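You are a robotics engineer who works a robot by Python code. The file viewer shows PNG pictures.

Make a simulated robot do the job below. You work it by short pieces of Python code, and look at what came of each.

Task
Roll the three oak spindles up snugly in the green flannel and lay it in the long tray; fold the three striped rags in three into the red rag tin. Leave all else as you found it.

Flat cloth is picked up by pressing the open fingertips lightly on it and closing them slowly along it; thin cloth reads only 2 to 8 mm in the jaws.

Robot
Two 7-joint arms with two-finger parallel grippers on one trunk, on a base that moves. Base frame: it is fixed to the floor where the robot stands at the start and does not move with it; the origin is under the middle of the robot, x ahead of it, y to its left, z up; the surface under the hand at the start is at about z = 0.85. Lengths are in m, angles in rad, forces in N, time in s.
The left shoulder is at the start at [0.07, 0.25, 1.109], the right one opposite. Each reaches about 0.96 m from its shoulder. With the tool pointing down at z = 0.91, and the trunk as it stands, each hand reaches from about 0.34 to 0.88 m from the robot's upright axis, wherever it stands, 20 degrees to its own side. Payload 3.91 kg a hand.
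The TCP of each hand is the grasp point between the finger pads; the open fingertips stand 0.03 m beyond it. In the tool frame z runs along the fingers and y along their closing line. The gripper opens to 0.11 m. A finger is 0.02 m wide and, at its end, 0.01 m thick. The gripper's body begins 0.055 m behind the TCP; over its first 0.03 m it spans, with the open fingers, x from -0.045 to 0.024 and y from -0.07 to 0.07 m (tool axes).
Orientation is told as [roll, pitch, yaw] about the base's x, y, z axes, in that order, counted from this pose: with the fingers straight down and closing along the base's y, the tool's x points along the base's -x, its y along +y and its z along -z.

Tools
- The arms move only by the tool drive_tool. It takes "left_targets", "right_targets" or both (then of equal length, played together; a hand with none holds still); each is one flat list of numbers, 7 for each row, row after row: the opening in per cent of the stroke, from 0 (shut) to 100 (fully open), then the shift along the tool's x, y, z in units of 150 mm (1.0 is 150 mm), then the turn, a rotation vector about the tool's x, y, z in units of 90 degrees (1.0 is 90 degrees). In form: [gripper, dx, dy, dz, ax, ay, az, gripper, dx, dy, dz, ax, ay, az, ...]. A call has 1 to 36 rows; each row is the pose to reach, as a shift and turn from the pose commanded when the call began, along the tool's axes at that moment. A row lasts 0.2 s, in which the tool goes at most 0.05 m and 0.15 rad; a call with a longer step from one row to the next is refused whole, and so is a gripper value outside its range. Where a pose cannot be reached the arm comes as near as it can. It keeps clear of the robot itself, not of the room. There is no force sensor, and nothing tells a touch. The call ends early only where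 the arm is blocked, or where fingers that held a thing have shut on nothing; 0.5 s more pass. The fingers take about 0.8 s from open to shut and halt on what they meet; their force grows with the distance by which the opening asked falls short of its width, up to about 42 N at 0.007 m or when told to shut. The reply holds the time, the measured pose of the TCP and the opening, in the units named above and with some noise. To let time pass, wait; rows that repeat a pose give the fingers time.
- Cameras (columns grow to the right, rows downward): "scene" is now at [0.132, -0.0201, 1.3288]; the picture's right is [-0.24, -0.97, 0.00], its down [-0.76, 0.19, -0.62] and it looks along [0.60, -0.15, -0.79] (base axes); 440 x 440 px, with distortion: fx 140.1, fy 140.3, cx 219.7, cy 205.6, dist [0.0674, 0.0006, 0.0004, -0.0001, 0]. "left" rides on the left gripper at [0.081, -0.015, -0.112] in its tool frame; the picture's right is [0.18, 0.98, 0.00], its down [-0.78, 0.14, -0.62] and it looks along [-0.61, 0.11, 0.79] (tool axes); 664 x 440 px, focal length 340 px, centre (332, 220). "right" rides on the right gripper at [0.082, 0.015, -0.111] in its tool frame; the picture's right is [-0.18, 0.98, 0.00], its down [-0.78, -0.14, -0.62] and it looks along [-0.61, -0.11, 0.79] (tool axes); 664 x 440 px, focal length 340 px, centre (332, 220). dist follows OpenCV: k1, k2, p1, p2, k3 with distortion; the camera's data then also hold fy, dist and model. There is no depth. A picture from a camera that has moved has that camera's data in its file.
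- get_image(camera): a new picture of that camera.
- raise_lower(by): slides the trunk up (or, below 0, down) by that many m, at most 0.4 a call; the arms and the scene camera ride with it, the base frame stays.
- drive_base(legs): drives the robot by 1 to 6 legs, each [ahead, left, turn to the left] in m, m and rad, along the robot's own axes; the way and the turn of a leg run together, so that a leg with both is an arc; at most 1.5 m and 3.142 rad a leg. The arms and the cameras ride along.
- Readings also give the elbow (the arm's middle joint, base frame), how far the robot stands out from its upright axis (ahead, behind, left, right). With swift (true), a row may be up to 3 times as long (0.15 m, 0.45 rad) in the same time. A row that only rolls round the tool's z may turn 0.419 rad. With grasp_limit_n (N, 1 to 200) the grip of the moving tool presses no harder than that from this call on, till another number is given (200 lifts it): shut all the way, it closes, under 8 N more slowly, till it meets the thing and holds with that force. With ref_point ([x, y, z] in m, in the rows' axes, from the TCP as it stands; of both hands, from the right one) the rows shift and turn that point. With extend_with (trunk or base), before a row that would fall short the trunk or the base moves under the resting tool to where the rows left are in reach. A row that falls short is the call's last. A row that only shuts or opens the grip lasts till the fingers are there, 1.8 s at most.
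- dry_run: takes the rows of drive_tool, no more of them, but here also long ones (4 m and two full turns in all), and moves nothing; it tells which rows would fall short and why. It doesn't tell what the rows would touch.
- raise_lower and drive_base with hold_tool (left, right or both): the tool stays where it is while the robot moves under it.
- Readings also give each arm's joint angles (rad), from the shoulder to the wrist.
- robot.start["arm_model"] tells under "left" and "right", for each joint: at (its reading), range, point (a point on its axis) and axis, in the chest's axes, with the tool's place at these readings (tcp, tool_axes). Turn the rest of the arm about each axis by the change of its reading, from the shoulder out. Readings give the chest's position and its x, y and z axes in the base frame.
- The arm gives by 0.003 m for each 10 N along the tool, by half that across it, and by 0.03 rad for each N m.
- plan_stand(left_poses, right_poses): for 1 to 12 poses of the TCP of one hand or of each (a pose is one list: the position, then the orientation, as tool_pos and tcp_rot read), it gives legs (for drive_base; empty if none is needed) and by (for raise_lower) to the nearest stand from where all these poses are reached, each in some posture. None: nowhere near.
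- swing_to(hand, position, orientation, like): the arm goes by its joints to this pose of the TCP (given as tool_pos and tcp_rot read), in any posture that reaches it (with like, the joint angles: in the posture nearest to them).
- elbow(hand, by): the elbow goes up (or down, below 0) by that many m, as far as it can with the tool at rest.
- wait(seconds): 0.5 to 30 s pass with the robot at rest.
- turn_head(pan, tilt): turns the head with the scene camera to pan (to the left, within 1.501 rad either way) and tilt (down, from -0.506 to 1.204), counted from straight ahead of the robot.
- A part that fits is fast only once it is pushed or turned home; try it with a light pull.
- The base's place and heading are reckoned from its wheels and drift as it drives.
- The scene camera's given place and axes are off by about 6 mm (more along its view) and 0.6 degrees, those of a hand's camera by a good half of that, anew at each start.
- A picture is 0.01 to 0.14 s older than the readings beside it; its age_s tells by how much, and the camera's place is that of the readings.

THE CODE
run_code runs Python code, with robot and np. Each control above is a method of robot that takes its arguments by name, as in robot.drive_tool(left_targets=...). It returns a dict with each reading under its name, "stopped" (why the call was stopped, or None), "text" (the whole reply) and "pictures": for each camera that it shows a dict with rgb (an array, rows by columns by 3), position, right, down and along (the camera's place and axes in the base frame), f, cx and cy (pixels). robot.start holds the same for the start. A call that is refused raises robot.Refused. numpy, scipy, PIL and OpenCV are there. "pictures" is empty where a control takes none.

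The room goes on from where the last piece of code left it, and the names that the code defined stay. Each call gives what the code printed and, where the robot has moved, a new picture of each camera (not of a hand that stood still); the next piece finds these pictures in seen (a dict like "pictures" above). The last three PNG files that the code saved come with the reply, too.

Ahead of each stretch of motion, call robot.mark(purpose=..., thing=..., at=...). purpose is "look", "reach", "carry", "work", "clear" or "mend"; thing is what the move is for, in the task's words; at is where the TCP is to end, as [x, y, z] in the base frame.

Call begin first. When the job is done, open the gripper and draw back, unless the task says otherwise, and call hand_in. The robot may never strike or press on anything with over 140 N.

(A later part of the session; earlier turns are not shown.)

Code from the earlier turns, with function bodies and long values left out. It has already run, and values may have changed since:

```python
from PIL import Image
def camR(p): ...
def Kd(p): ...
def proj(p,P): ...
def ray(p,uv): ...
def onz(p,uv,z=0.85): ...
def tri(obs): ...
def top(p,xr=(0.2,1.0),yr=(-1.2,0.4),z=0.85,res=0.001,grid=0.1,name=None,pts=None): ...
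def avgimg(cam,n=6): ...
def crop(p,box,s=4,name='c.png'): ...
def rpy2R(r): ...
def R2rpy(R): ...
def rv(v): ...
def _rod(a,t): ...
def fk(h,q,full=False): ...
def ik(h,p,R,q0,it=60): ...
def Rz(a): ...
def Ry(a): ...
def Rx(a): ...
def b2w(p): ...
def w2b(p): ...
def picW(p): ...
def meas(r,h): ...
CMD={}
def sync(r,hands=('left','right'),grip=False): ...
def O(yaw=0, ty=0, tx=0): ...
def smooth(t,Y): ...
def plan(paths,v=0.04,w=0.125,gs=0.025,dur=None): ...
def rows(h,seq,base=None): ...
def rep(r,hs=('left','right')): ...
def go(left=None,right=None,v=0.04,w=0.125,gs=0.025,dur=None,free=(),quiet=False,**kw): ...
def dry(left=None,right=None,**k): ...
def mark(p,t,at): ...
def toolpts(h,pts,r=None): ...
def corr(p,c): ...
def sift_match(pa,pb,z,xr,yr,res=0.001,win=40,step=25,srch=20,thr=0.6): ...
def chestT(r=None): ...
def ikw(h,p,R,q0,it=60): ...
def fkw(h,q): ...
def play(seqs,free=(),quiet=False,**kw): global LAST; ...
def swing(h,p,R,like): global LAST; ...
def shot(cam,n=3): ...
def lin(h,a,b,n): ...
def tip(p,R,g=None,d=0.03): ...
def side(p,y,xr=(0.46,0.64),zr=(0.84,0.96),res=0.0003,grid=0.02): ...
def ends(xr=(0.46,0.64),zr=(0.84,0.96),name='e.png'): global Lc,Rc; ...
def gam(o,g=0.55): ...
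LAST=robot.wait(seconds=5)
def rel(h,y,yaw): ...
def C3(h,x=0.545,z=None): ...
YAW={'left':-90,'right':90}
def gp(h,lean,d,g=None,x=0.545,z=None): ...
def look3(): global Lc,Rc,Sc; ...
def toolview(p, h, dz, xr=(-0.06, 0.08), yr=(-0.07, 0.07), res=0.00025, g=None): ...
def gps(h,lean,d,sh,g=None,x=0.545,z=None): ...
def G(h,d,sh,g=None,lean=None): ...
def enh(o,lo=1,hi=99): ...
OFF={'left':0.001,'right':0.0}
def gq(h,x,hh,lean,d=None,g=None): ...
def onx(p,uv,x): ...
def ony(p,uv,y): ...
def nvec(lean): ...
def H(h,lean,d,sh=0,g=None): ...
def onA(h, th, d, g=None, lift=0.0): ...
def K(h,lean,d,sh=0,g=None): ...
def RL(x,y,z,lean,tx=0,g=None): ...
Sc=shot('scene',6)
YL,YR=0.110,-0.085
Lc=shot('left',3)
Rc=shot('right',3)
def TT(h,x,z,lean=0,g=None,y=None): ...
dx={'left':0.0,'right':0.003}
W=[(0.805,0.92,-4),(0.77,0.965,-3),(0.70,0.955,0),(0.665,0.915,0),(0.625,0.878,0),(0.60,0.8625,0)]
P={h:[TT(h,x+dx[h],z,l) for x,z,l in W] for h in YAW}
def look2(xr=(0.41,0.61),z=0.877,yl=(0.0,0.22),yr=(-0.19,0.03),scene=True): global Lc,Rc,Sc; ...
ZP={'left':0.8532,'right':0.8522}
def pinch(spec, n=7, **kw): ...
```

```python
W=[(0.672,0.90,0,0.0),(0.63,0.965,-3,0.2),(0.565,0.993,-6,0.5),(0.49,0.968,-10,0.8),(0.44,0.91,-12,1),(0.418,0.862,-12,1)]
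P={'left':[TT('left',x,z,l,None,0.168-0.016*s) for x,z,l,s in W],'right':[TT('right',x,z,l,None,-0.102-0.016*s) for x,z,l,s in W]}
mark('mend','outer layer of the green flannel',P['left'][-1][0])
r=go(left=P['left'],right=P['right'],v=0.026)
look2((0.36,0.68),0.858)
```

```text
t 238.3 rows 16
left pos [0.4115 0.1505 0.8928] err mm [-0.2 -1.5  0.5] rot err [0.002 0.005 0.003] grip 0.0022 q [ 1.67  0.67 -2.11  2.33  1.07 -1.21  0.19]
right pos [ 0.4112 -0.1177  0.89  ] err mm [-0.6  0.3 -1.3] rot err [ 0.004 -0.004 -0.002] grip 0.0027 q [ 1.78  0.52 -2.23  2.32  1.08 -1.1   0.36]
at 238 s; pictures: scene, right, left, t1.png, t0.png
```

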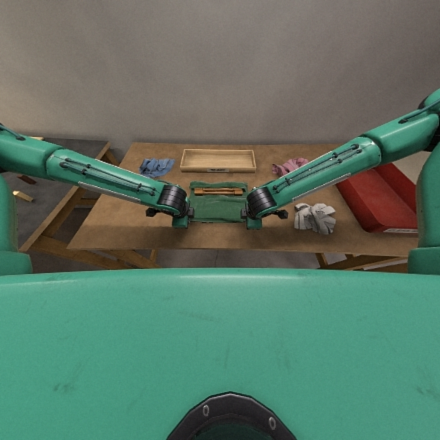

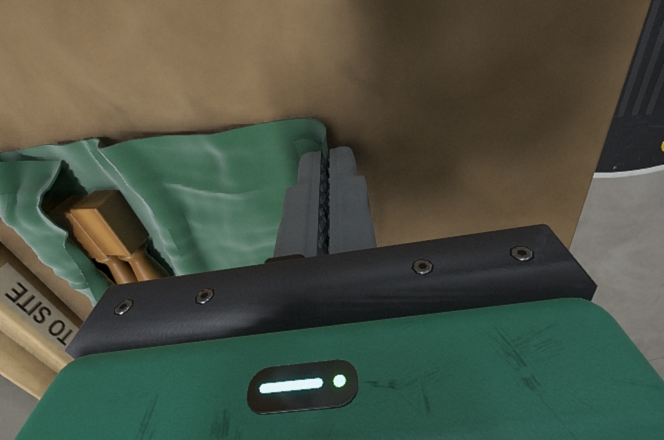

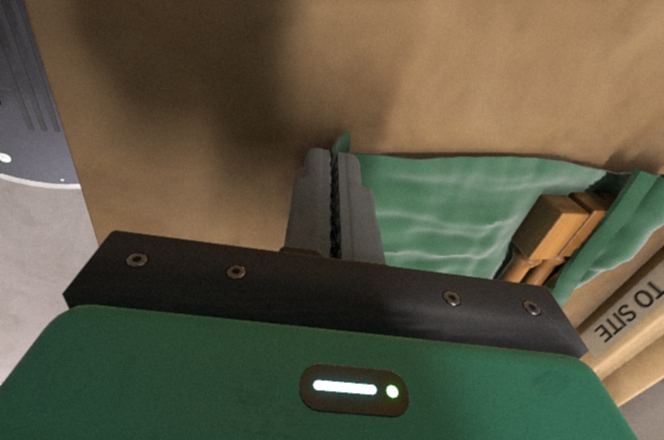

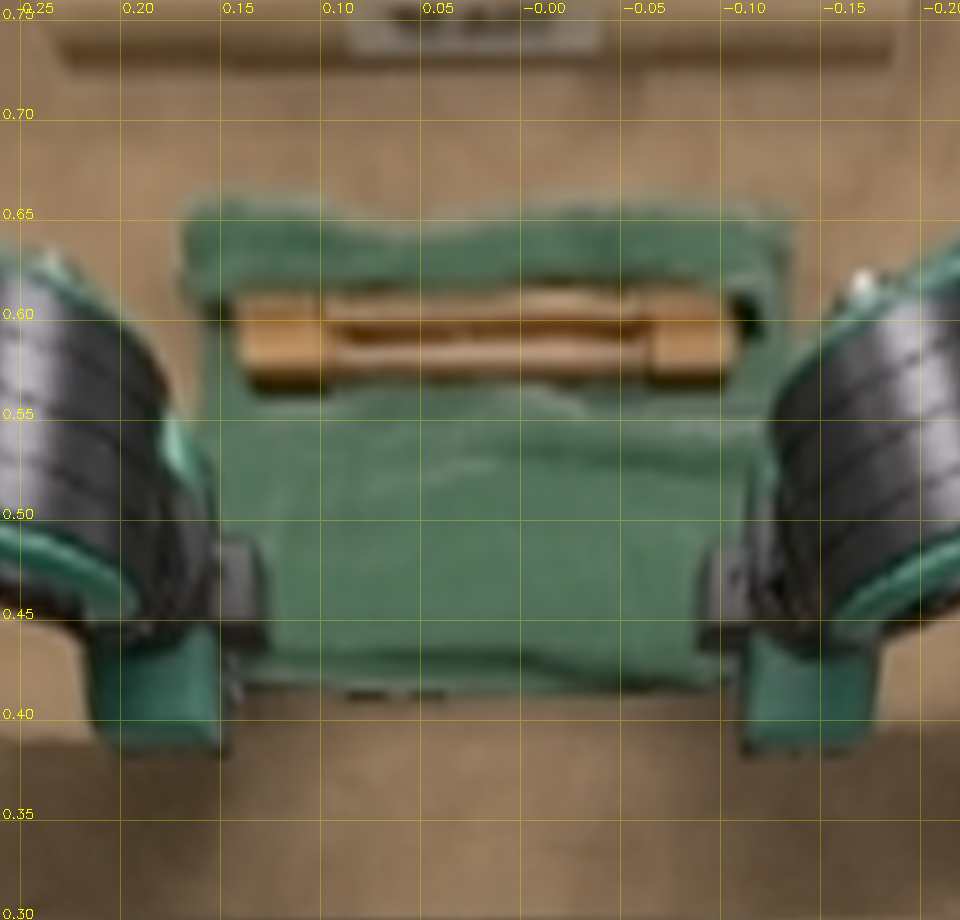

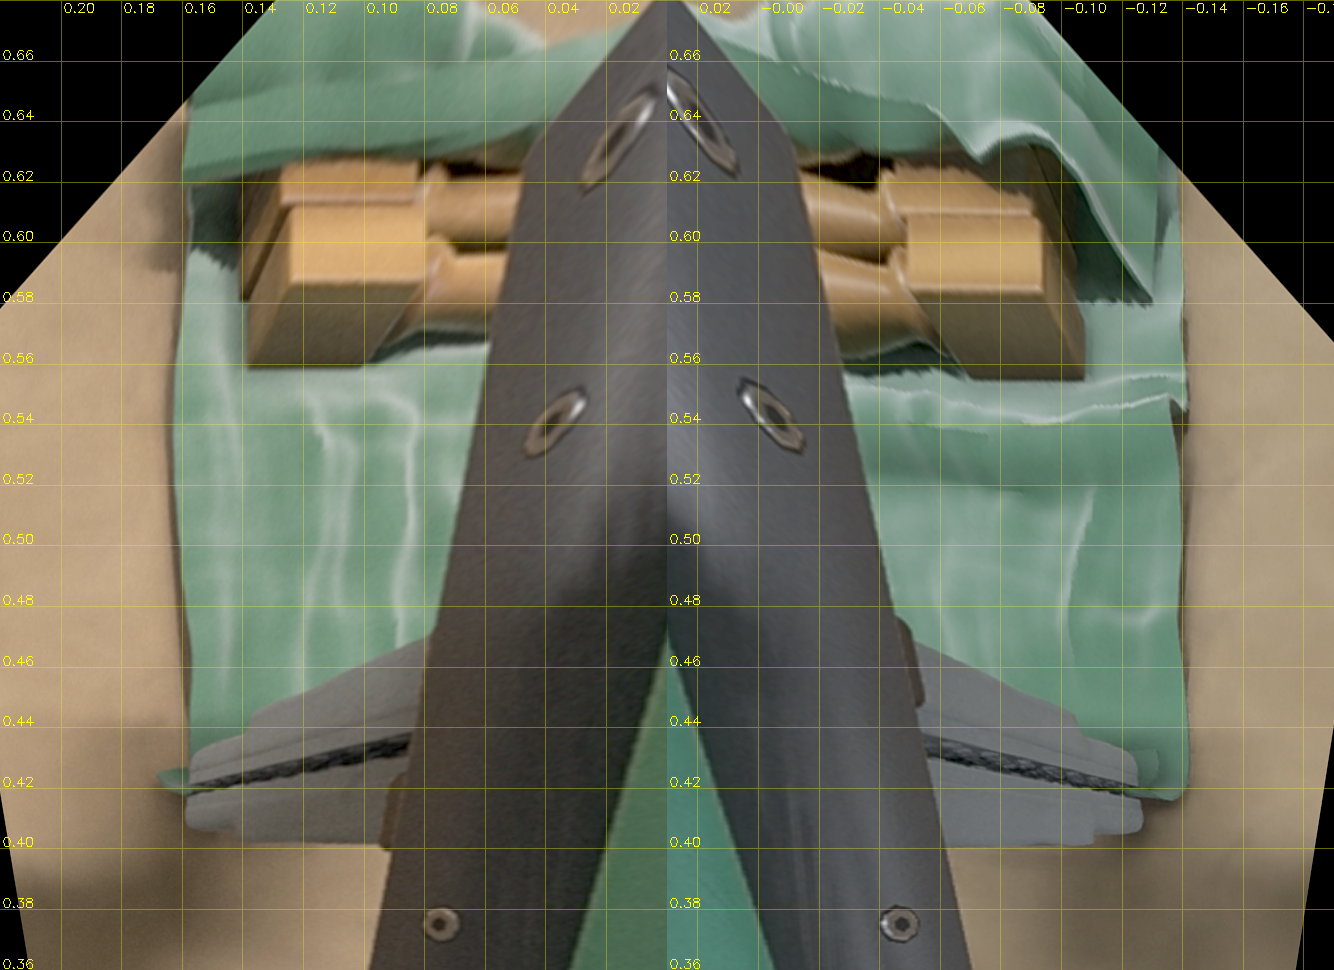

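```python
print(CMD)
look3()
```

```text
{'left': (array([0.4118, 0.152 , 0.8923]), array([[-0.    ,  0.9781,  0.2079],
       [ 1.    ,  0.    ,  0.    ],
       [-0.    ,  0.2079, -0.9781]]), 0.0), 'right': (array([ 0.4118, -0.118 ,  0.8913]), array([[-0.    , -0.9781,  0.2079],
       [-1.    ,  0.    , -0.    ],
       [-0.    , -0.2079, -0.9781]]), 0.0)}
at 238 s; pictures: a.png, b.png
```

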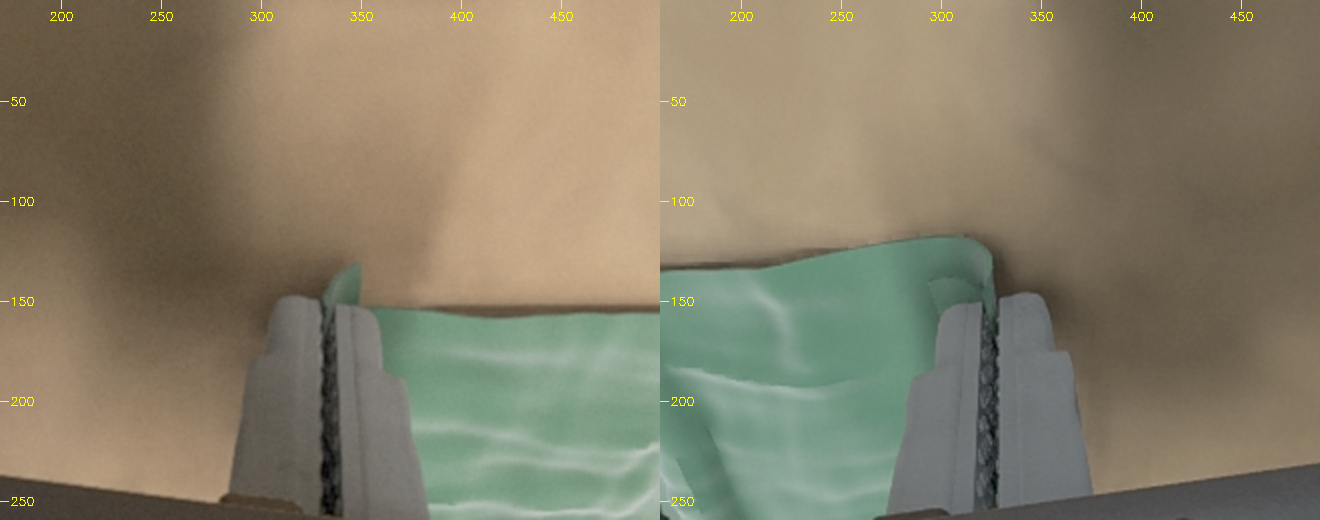

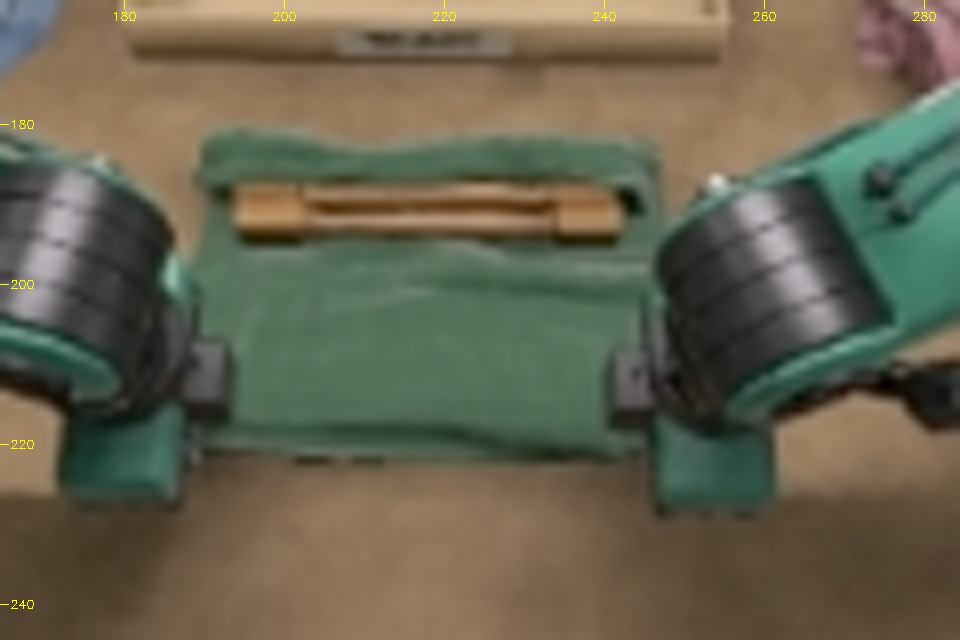

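```python
print(LAST['left_joint_angles'] if 'left_joint_angles' in LAST else [k for k in LAST])
L=[TT('left',0.414,0.857,-15,0.0,y=0.152)];R_=[TT('right',0.412,0.857,-15,0.0,y=-0.118)]
r=dry(left=L,right=R_)
```

```text
['stopped', 'text', 'time', 'left_tool_pos', 'left_tcp_rot', 'left_gripper_width', 'left_joint angles', 'left_elbow', 'right_tool_pos', 'right_tcp_rot', 'right_gripper_width', 'right_joint angles', 'right_elbow', "left joints allow a turn about the tool's z of", "right joints allow a turn about the tool's z of", 'trunk travel left (down, up)', 'robot x, y, heading', 'stands out', 'chest position', 'chest axes', 'head pan, tilt', 'pictures']
1 rows; every row is in reach
at 238 s; pictures: scene
```

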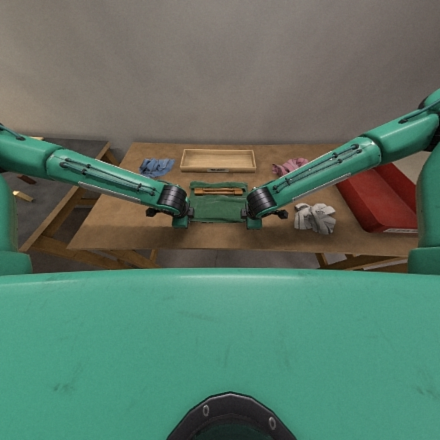

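```python
mark('clear','green flannel',[0.41,0.152,0.92])
L=[TT('left',0.414,0.858,-15,0.0,y=0.152),TT('left',0.406,0.859,-15,0.022,y=0.152),TT('left',0.41,0.895,-10,0.022,y=0.15)]
R_=[TT('right',0.412,0.858,-15,0.0,y=-0.118),TT('right',0.404,0.859,-15,0.022,y=-0.118),TT('right',0.41,0.895,-10,0.022,y=-0.116)]
dry(left=L,right=R_)
go(left=L,right=R_,dur=[1,3,2])
mark('reach','inner flap of the green flannel',[0.614,0.115,0.93])
go(left=[TT('left',0.50,0.92,-4,0.01,y=0.135),TT('left',0.614,0.90,0,0.0,y=0.118)],right=[TT('right',0.50,0.92,-4,0.01,y=-0.10),TT('right',0.614,0.90,0,0.0,y=-0.085)])
look2(xr=(0.50,0.70),z=0.877)
```

```text
3 rows; every row is in reach
t 240.2 rows 6
left pos [0.4045 0.1485 0.926 ] err mm [-0.3 -1.5  0.5] rot err [-0.     0.004  0.003] grip 0.0218 q [ 1.73  0.68 -2.05  2.36  1.2  -1.24  0.16]
right pos [ 0.404  -0.1161  0.9236] err mm [-0.8 -0.1 -0.9] rot err [ 0.005 -0.001 -0.002] grip 0.0216 q [ 1.85  0.55 -2.18  2.35  1.22 -1.12  0.31]
t 241.9 rows 6
left pos [0.6143 0.1168 0.9313] err mm [ 0.3 -1.2  0.3] rot err [ 0.     0.005 -0.002] grip 0.0 q [ 1.69  0.46 -1.95  1.6   1.67 -1.25 -0.49]
right pos [ 0.6131 -0.0851  0.9298] err mm [-0.9 -0.1 -0.2] rot err [ 0.     0.002 -0.001] grip 0.0 q [ 1.77  0.4  -2.06  1.6   1.75 -1.16 -0.44]
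at 242 s; pictures: scene, right, left, t1.png, t0.png
```

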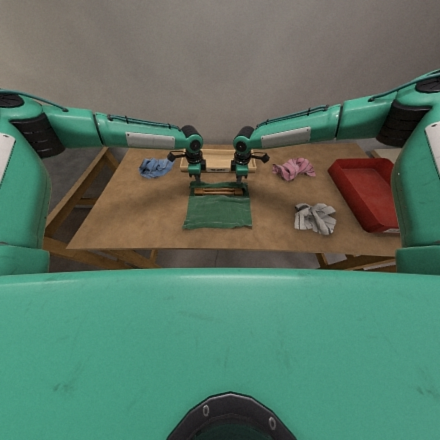

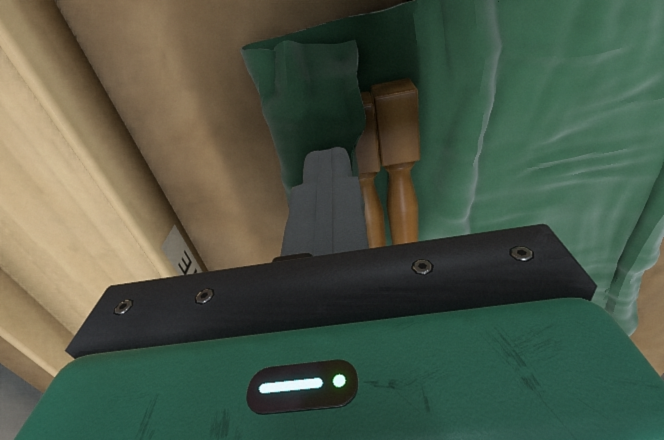

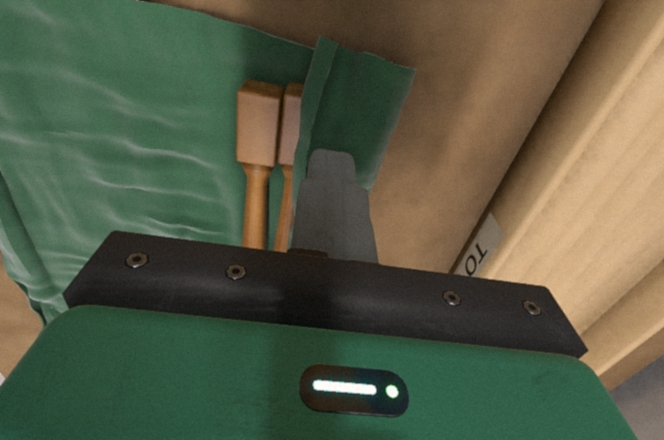

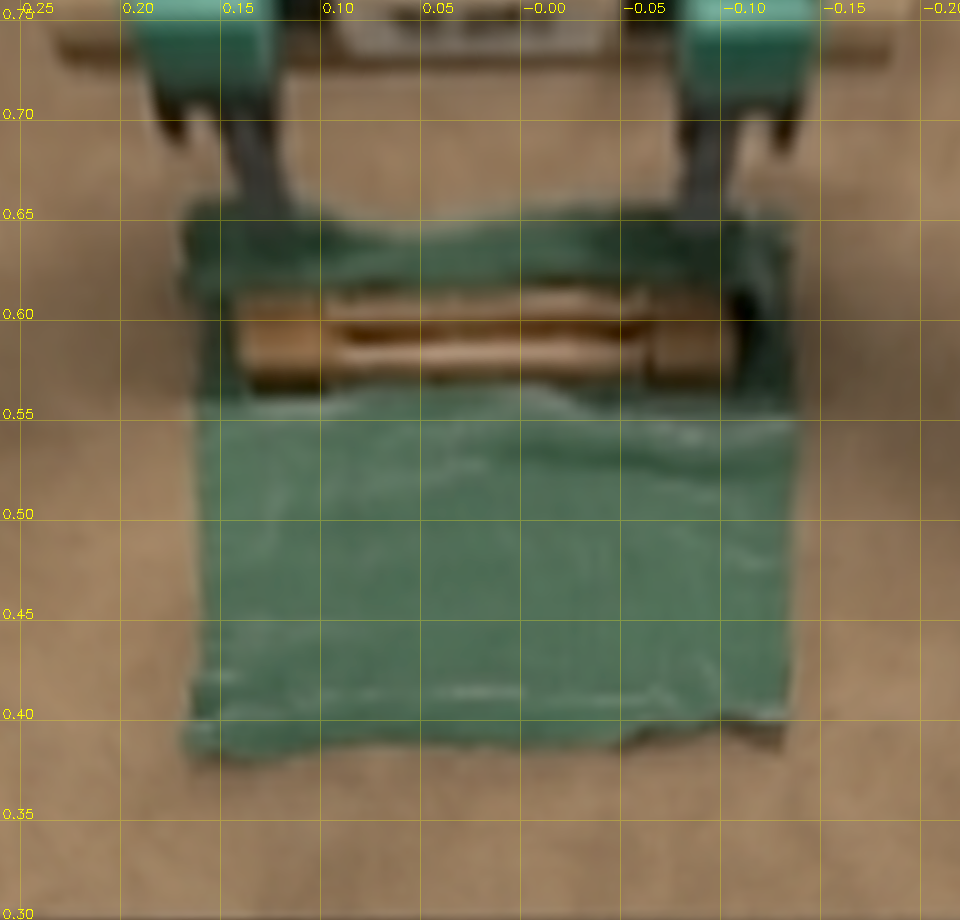

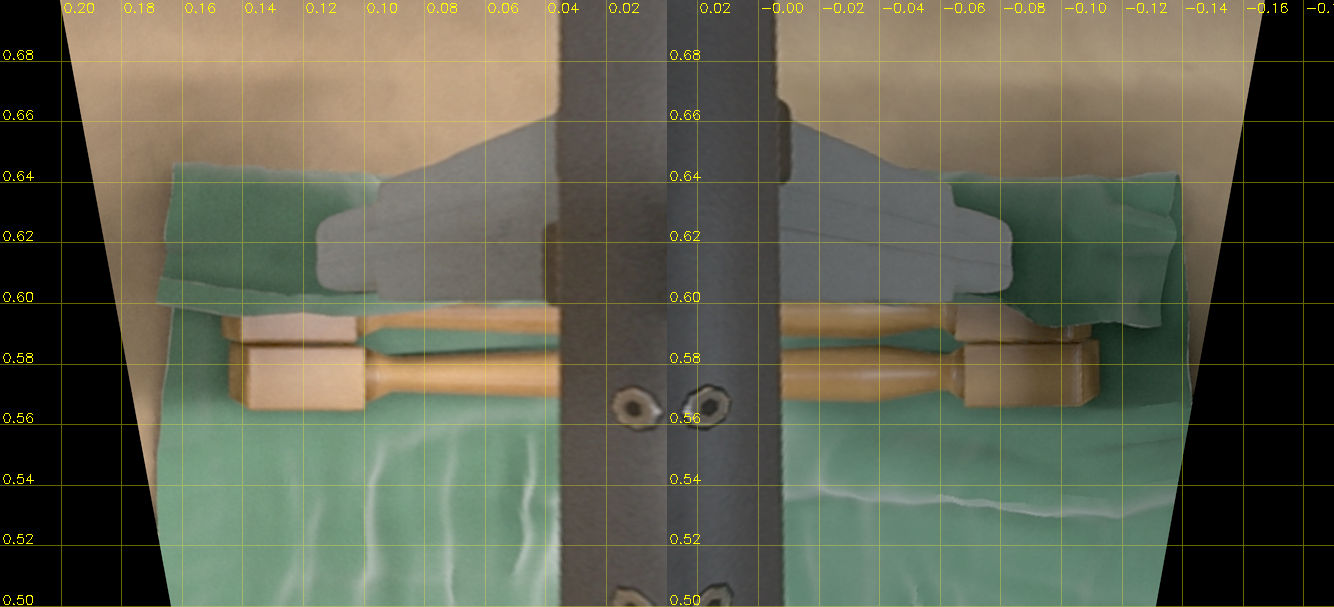

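```python
mark('work','inner flap of the green flannel',[0.584,0.118,0.906])
go(left=[TT('left',0.619,0.8755,0,0.0,y=0.118)],right=[TT('right',0.619,0.8755,0,0.0,y=-0.085)],v=0.012)
go(left=[TT('left',0.587,0.8755,0,0.0,y=0.118)],right=[TT('right',0.587,0.8755,0,0.0,y=-0.085)],v=0.007)
look2(xr=(0.50,0.70),z=0.877)
```

```text
t 243.0 rows 3
left pos [0.6187 0.1174 0.9074] err mm [-0.3 -0.6  0.9] rot err [ 0.     0.002 -0.   ] grip 0.0 q [ 1.65  0.45 -1.96  1.57  1.64 -1.22 -0.5 ]
right pos [ 0.6175 -0.085   0.9063] err mm [-1.5  0.   0.8] rot err [-0.    -0.001 -0.002] grip 0.0 q [ 1.72  0.39 -2.07  1.57  1.72 -1.13 -0.44]
t 244.5 rows 5
left pos [0.5878 0.1171 0.9072] err mm [ 0.8 -0.9  0.7] rot err [-0.    -0.002 -0.   ] grip 0.0 q [ 1.66  0.49 -1.96  1.68  1.6  -1.21 -0.41]
right pos [ 0.587  -0.0847  0.9062] err mm [0.  0.3 0.7] rot err [ 0.004 -0.003 -0.002] grip 0.0 q [ 1.75  0.41 -2.1   1.68  1.69 -1.1  -0.36]
at 244 s; pictures: scene, right, left, t1.png, t0.png
```

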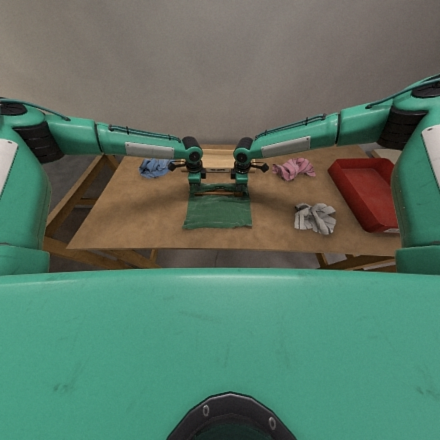

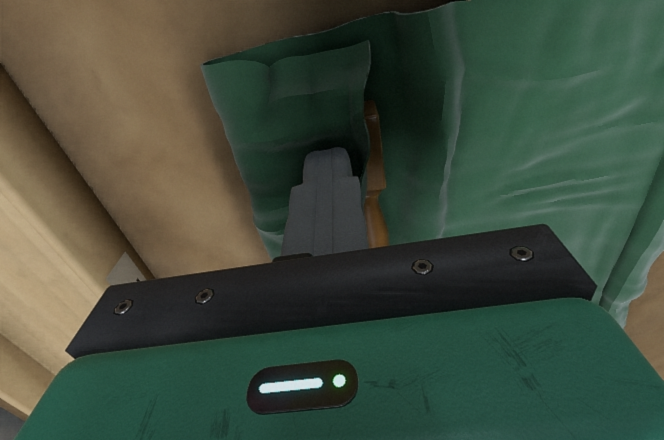

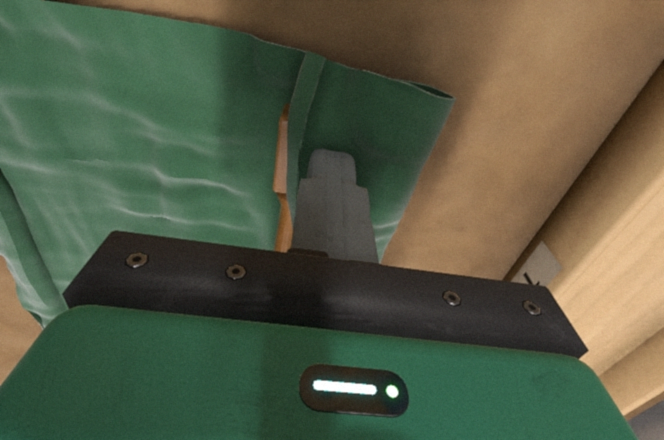

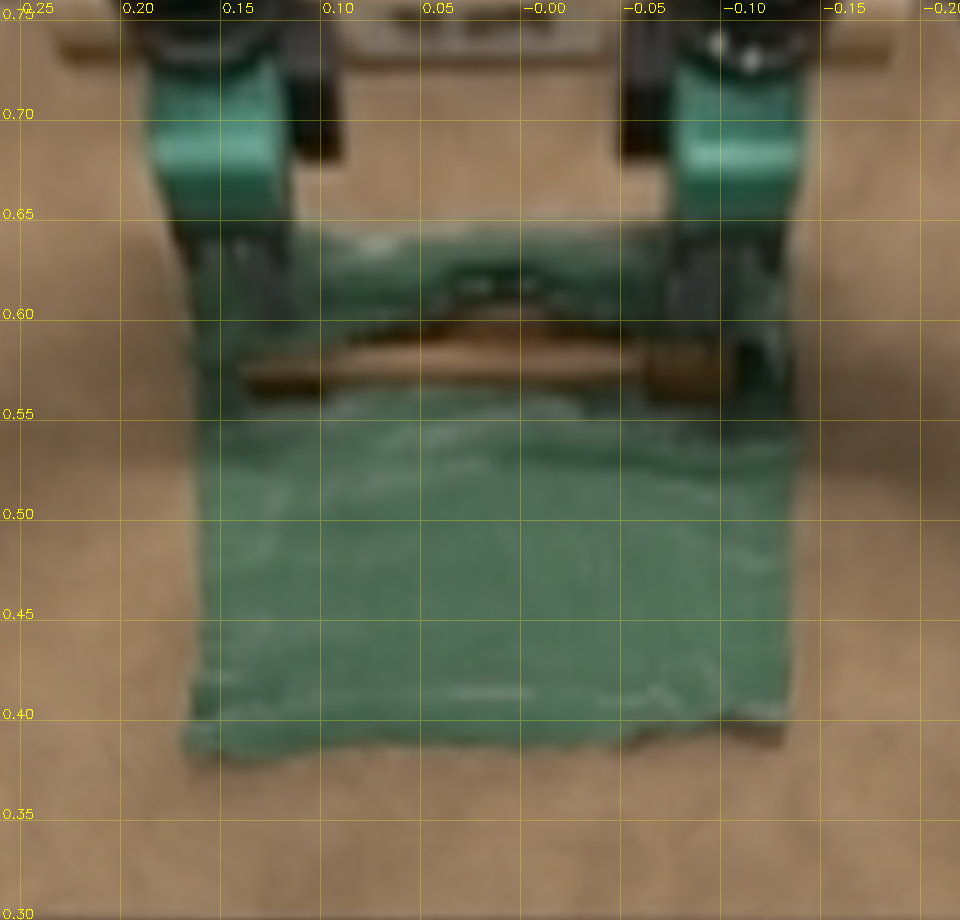

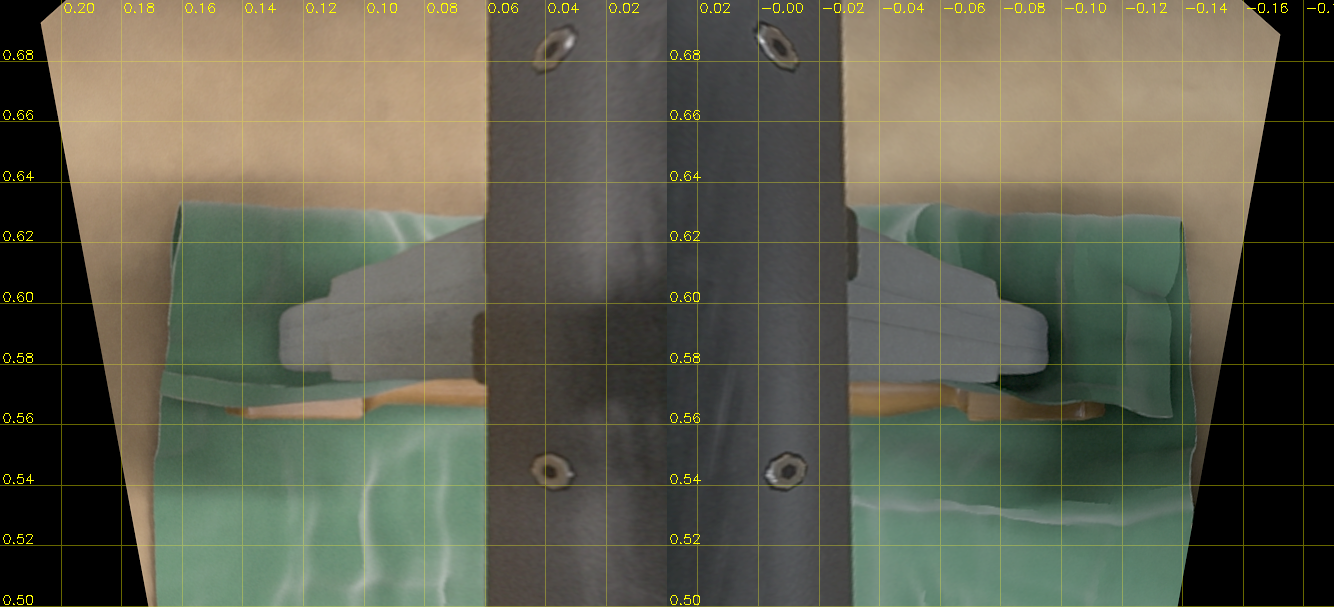

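```python
mark('reach','near corners of the green flannel',[0.41,0.15,0.91])
L=[TT('left',0.587,0.895,0,0.0,y=0.118),TT('left',0.50,0.91,-3,0.015,y=0.135),TT('left',0.405,0.885,-5,0.036,y=0.150)]
R_=[TT('right',0.587,0.895,0,0.0,y=-0.085),TT('right',0.50,0.91,-3,0.015,y=-0.10),TT('right',0.405,0.885,-5,0.036,y=-0.116)]
go(left=L,right=R_,v=[0.015,0.04,0.04])
look2(xr=(0.34,0.54),z=0.855)
```

```text
t 246.4 rows 7
left pos [0.4024 0.1482 0.916 ] err mm [ 0.  -1.8  0.1] rot err [0.007 0.    0.001] grip 0.036 q [ 1.73  0.67 -2.07  2.32  1.29 -1.21  0.1 ]
right pos [ 0.4014 -0.1165  0.9141] err mm [-1.  -0.5 -0.8] rot err [ 0.005 -0.004 -0.003] grip 0.0358 q [ 1.84  0.55 -2.2   2.31  1.31 -1.08  0.23]
at 246 s; pictures: scene, right, left, t1.png, t0.png
```

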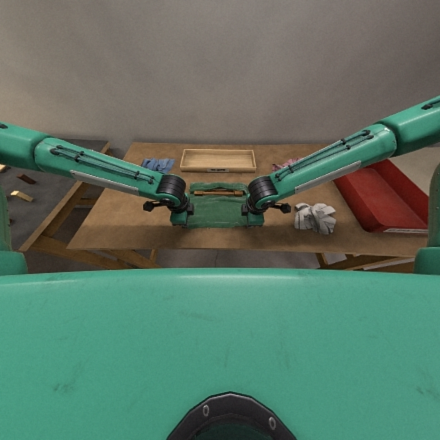

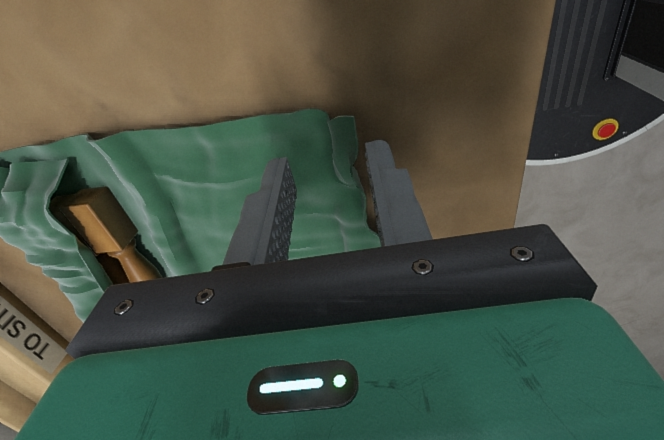

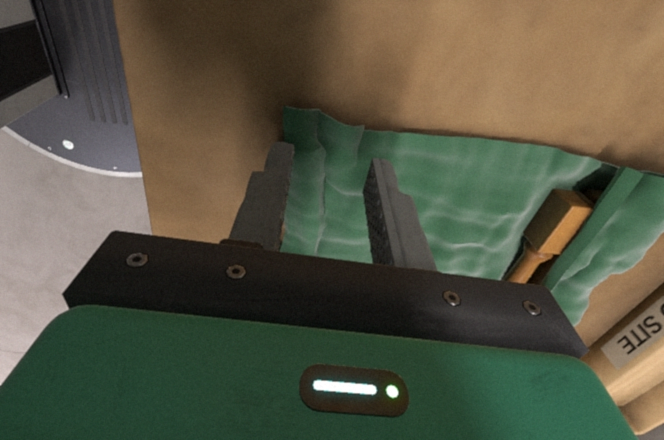

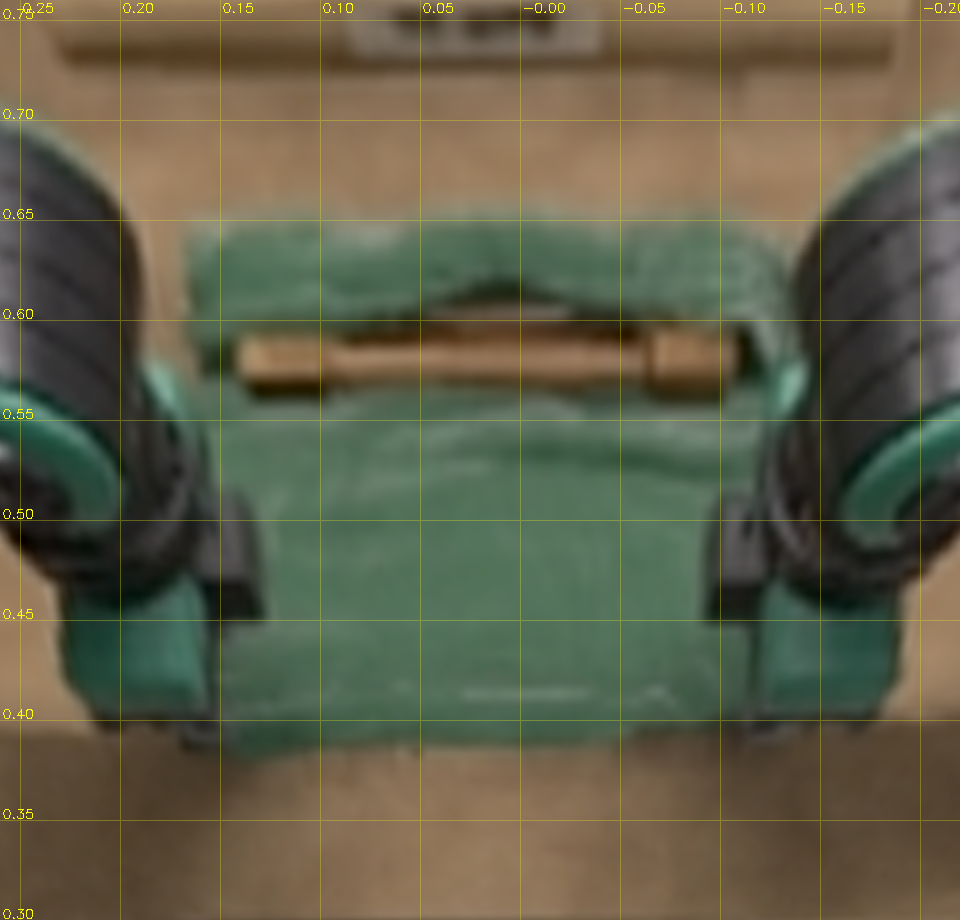

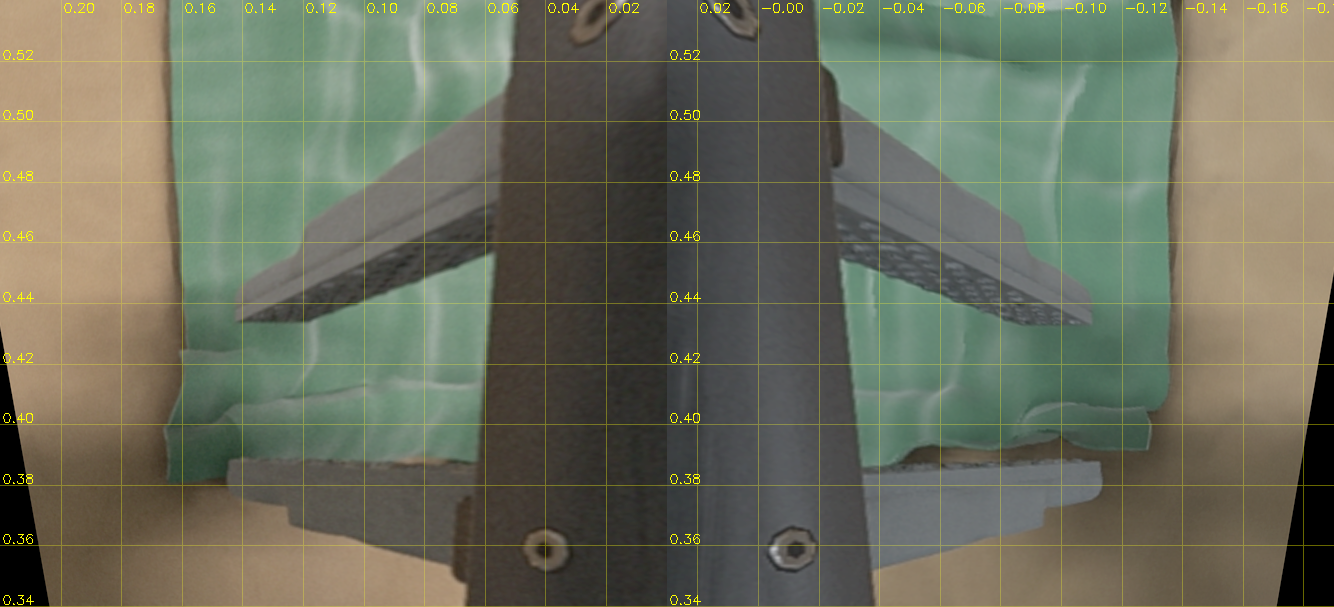

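```python
mark('reach','near corners of the green flannel',[0.402,0.152,0.883])
go(left=[TT('left',0.400,0.8522,0,0.036,y=0.153)],right=[TT('right',0.404,0.8522,0,0.036,y=-0.118)],v=0.014)
mark('work','green flannel',[0.41,0.152,0.883])
pinch({'left':[0.012,0,0],'right':[0.004,0,0]},7)
print(LAST['left_gripper_width'],LAST['right_gripper_width'])
look3()
```

```text
t 247.4 rows 3
left pos [0.3991 0.1521 0.8844] err mm [-0.9 -0.9  1.2] rot err [ 0.005 -0.004 -0.   ] grip 0.036 q [ 1.67  0.67 -2.09  2.26  1.32 -1.17  0.04]
right pos [ 0.4037 -0.118   0.8829] err mm [-0.3  0.   0.7] rot err [ 0.004 -0.005 -0.002] grip 0.0358 q [ 1.78  0.54 -2.21  2.24  1.36 -1.04  0.14]
t 249.5 rows 8
left pos [0.4113 0.1523 0.8843] err mm [-0.7 -0.7  1.1] rot err [ 0.005  0.003 -0.002] grip 0.0027 q [ 1.67  0.67 -2.09  2.22  1.35 -1.17 -0.01]
right pos [ 0.4072 -0.1169  0.8847] err mm [-0.8  1.1  2.5] rot err [ 0.002 -0.004  0.005] grip 0.0022 q [ 1.78  0.54 -2.21  2.22  1.38 -1.04  0.12]
0.0027 0.0022
at 250 s; pictures: scene, right, left, a.png, b.png
```

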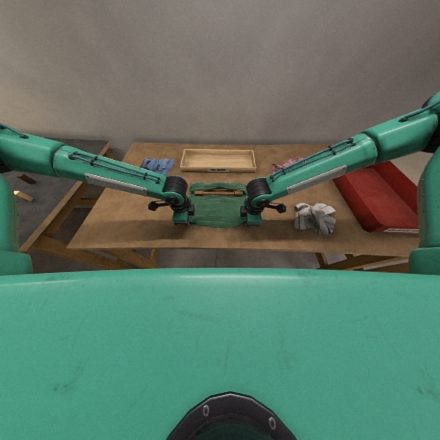

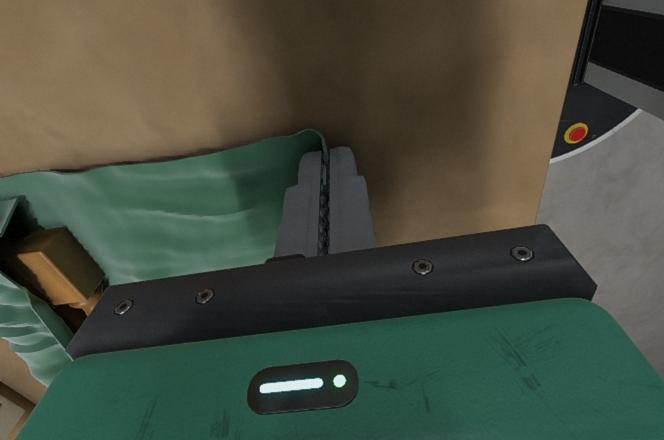

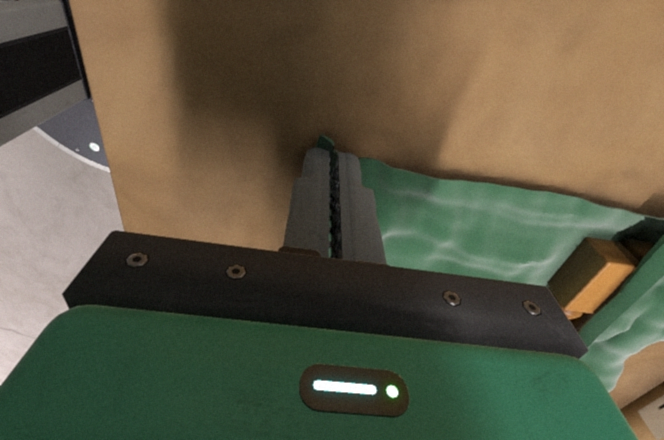

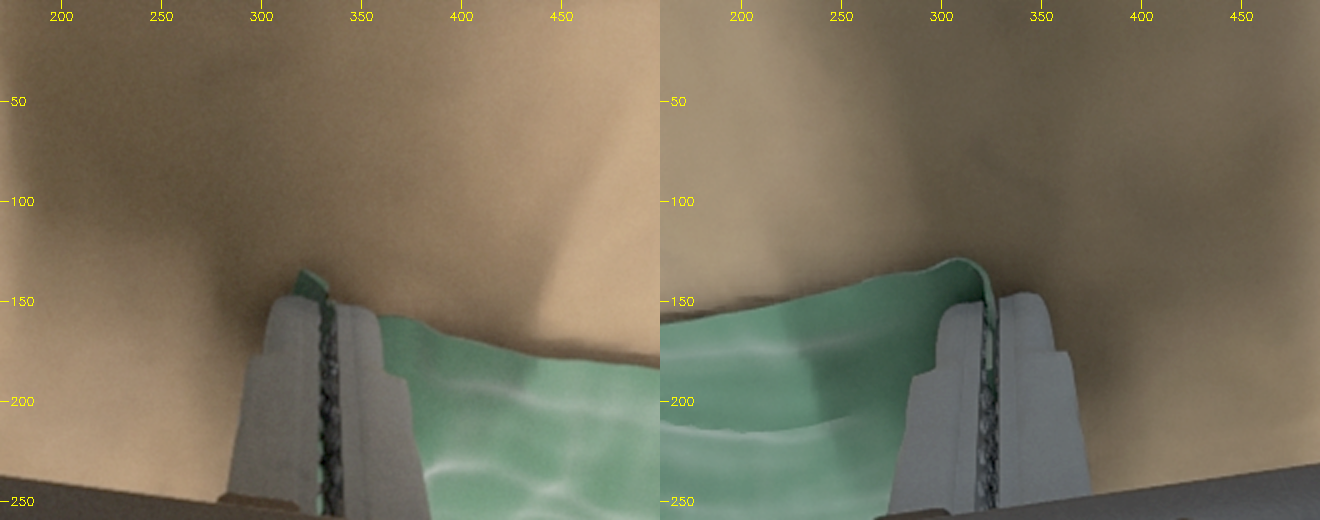

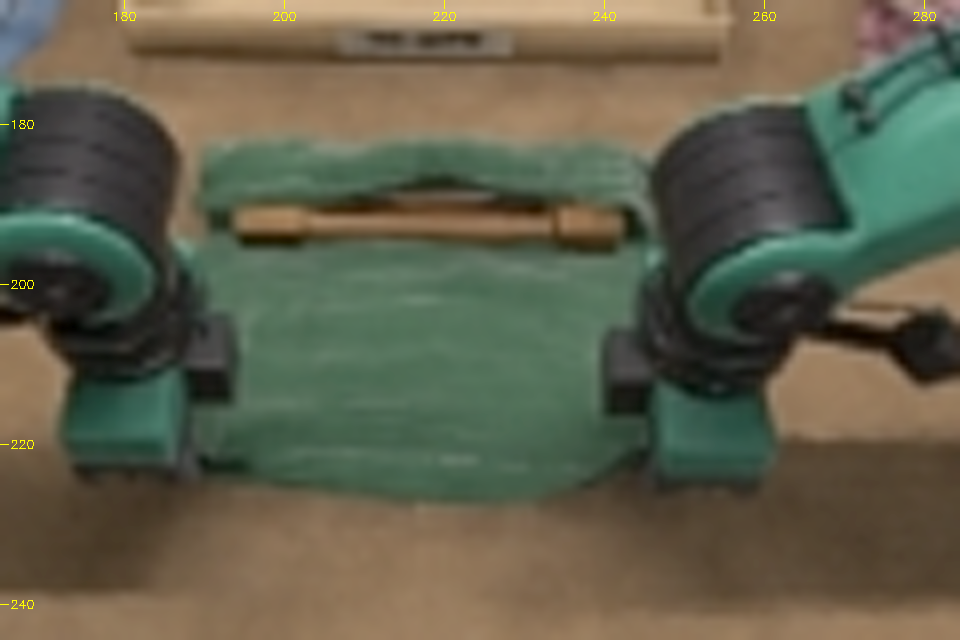

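```python
def wrap(h,dl=0):
    y=0.154 if h=='left' else -0.119
    pts=[(0.416,0.880,-4),(0.4326,0.927,-8),(0.486,0.9805,-5),(0.558,1.001,0),(0.6195,0.9855,8),(0.6655,0.941,14)]
    return [TT(h,x,z+dl,l,0.0,y=y) for x,z,l in pts]
L=wrap('left');R_=wrap('right',0.001)
dry(left=L+[TT('left',0.68,0.885,18,0,y=0.154),TT('left',0.66,0.86,20,0,y=0.154)],right=R_+[TT('right',0.68,0.885,18,0,y=-0.119),TT('right',0.66,0.86,20,0,y=-0.119)])
```

```text
12 rows; every row is in reach
at 250 s; pictures: scene
```

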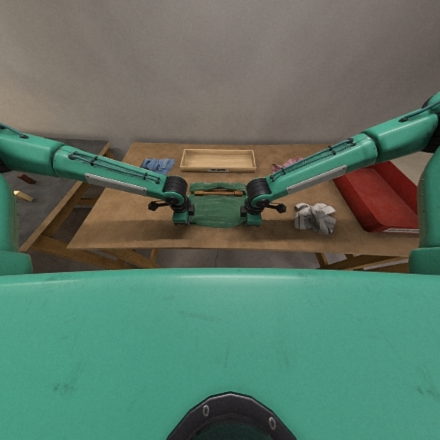

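```python
print(CMD['left'][0],CMD['right'][0])
mark('work','green flannel',[0.672,0.154,0.97])
L=wrap('left');R_=wrap('right',0.001)
go(left=L,right=R_,v=0.028)
Lc=shot('left',2);Rc=shot('right',2);Sc=shot('scene',3)
Image.fromarray(gam(crop(Sc,(165,140,285,230),8,None),0.8)).save('b.png')
Image.fromarray(np.hstack([side(Lc,0.16,xr=(0.52,0.72),zr=(0.84,0.98)),side(Rc,-0.13,xr=(0.52,0.72),zr=(0.84,0.98))])).save('a.png')
```

```text
[0.412  0.153  0.8832] [ 0.408  -0.118   0.8822]
t 252.8 rows 14
left pos [0.6729 0.1525 0.9713] err mm [ 0.1 -1.5  0.2] rot err [ 0.002 -0.001 -0.002] grip 0.0027 q [ 1.68  0.39 -1.89  1.22  1.93 -1.52 -0.82]
right pos [ 0.6719 -0.1191  0.9715] err mm [-0.9 -0.1  0.4] rot err [ 0.003 -0.008  0.001] grip 0.002 q [ 1.74  0.36 -2.    1.24  2.03 -1.44 -0.79]
at 253 s; pictures: scene, right, left, b.png, a.png
```

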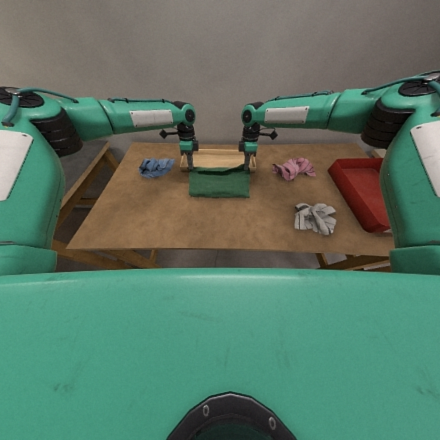

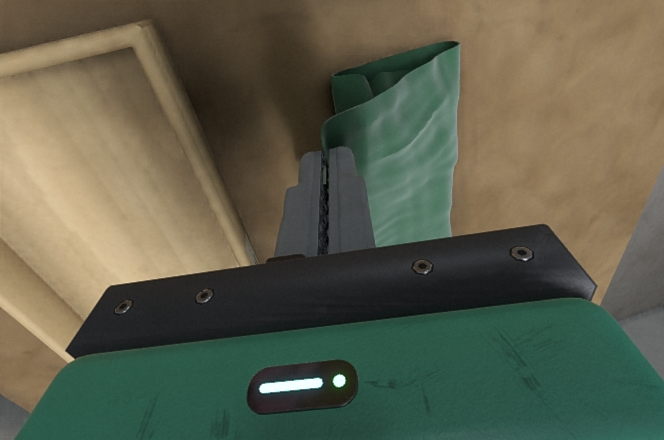

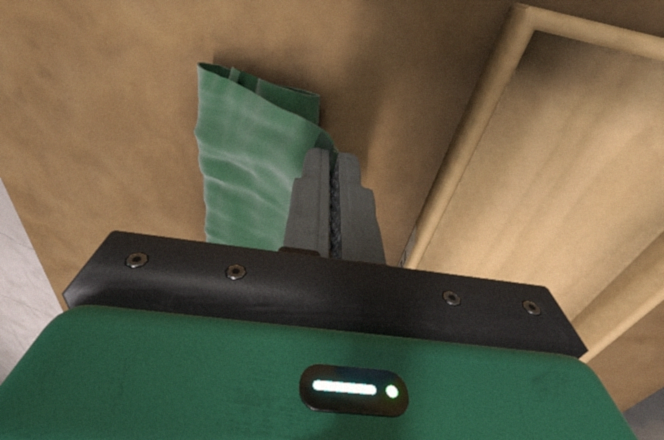

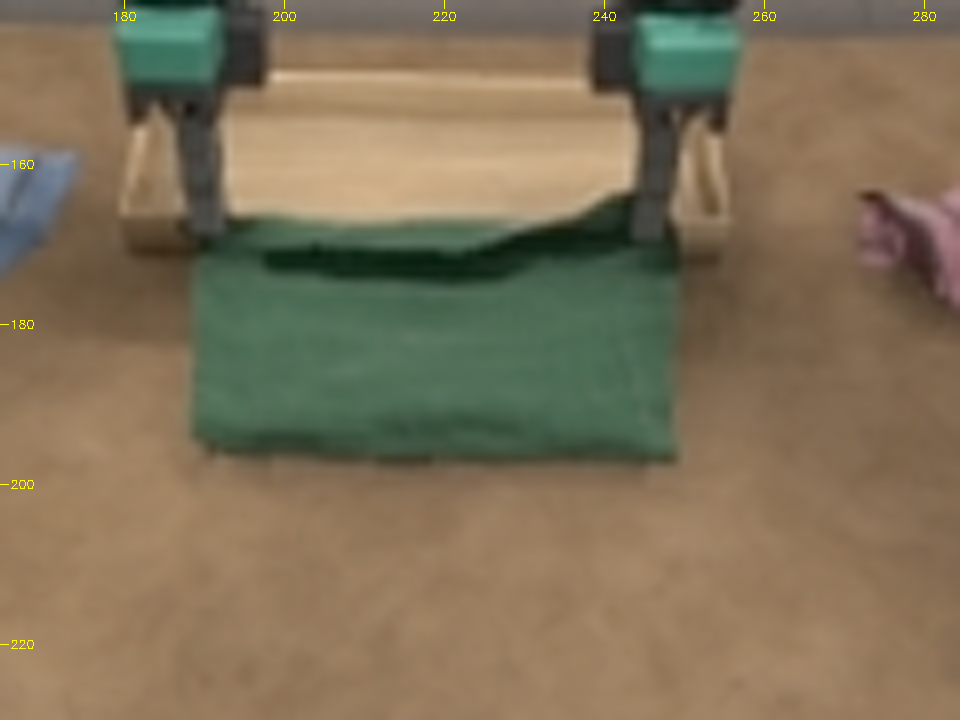

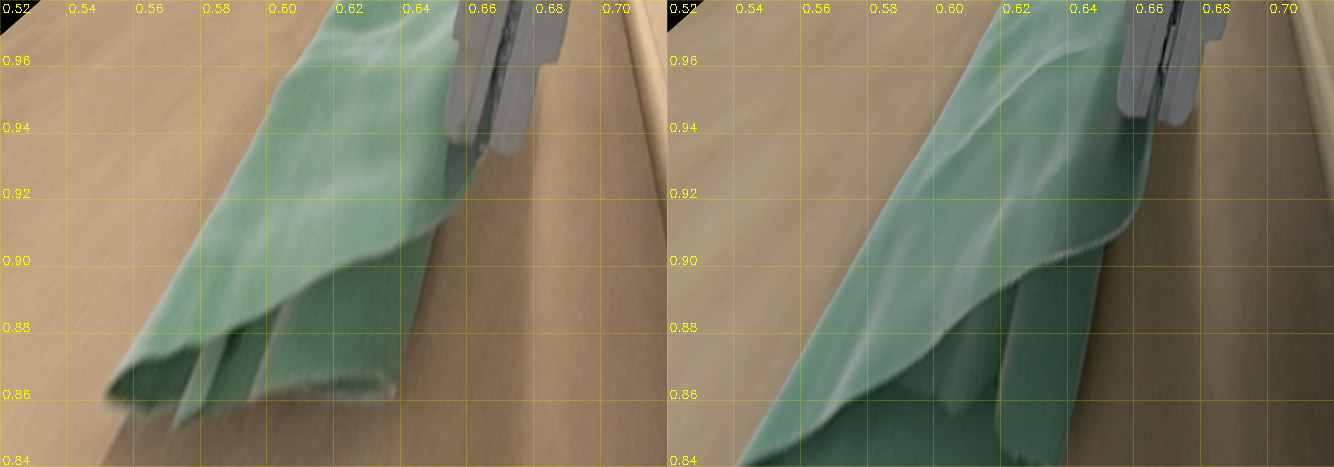

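```python
mark('work','green flannel',[0.675,0.154,0.887])
def seg(h,pts):
    y=0.154 if h=='left' else -0.119
    return [TT(h,x,z,l,g,y=y) for x,z,l,g in pts]
pts=[(0.680,0.903,17,0),(0.682,0.882,19,0),(0.676,0.863,21,0),(0.666,0.860,22,0)]
go(left=seg('left',pts),right=seg('right',pts),v=0.018)
mark('clear','green flannel',[0.69,0.154,0.93])
pts=[(0.677,0.864,22,0.022),(0.684,0.90,15,0.024)]
go(left=seg('left',pts),right=seg('right',pts),dur=[3,2])
look2(xr=(0.52,0.73),z=0.865)
```

```text
t 254.8 rows 6
left pos [0.6772 0.1538 0.8893] err mm [-0.1 -0.2  0.5] rot err [0.003 0.    0.002] grip 0.0027 q [ 1.54  0.29 -1.92  0.99  1.97 -1.56 -0.95]
right pos [ 0.6769 -0.1185  0.8882] err mm [-0.3  0.5  0.4] rot err [ 0.003 -0.004  0.001] grip 0.002 q [ 1.58  0.26 -2.02  1.    2.08 -1.49 -0.92]
t 256.6 rows 5
left pos [0.6918 0.1527 0.93  ] err mm [ 0.  -1.3  0. ] rot err [0.005 0.003 0.002] grip 0.0246 q [ 1.6   0.33 -1.9   1.07  1.92 -1.51 -0.9 ]
right pos [ 0.6915 -0.1188  0.9293] err mm [-0.2  0.2  0.3] rot err [ 0.005 -0.004  0.002] grip 0.0251 q [ 1.66  0.3  -2.02  1.1   2.03 -1.43 -0.87]
at 257 s; pictures: scene, right, left, t1.png, t0.png
```

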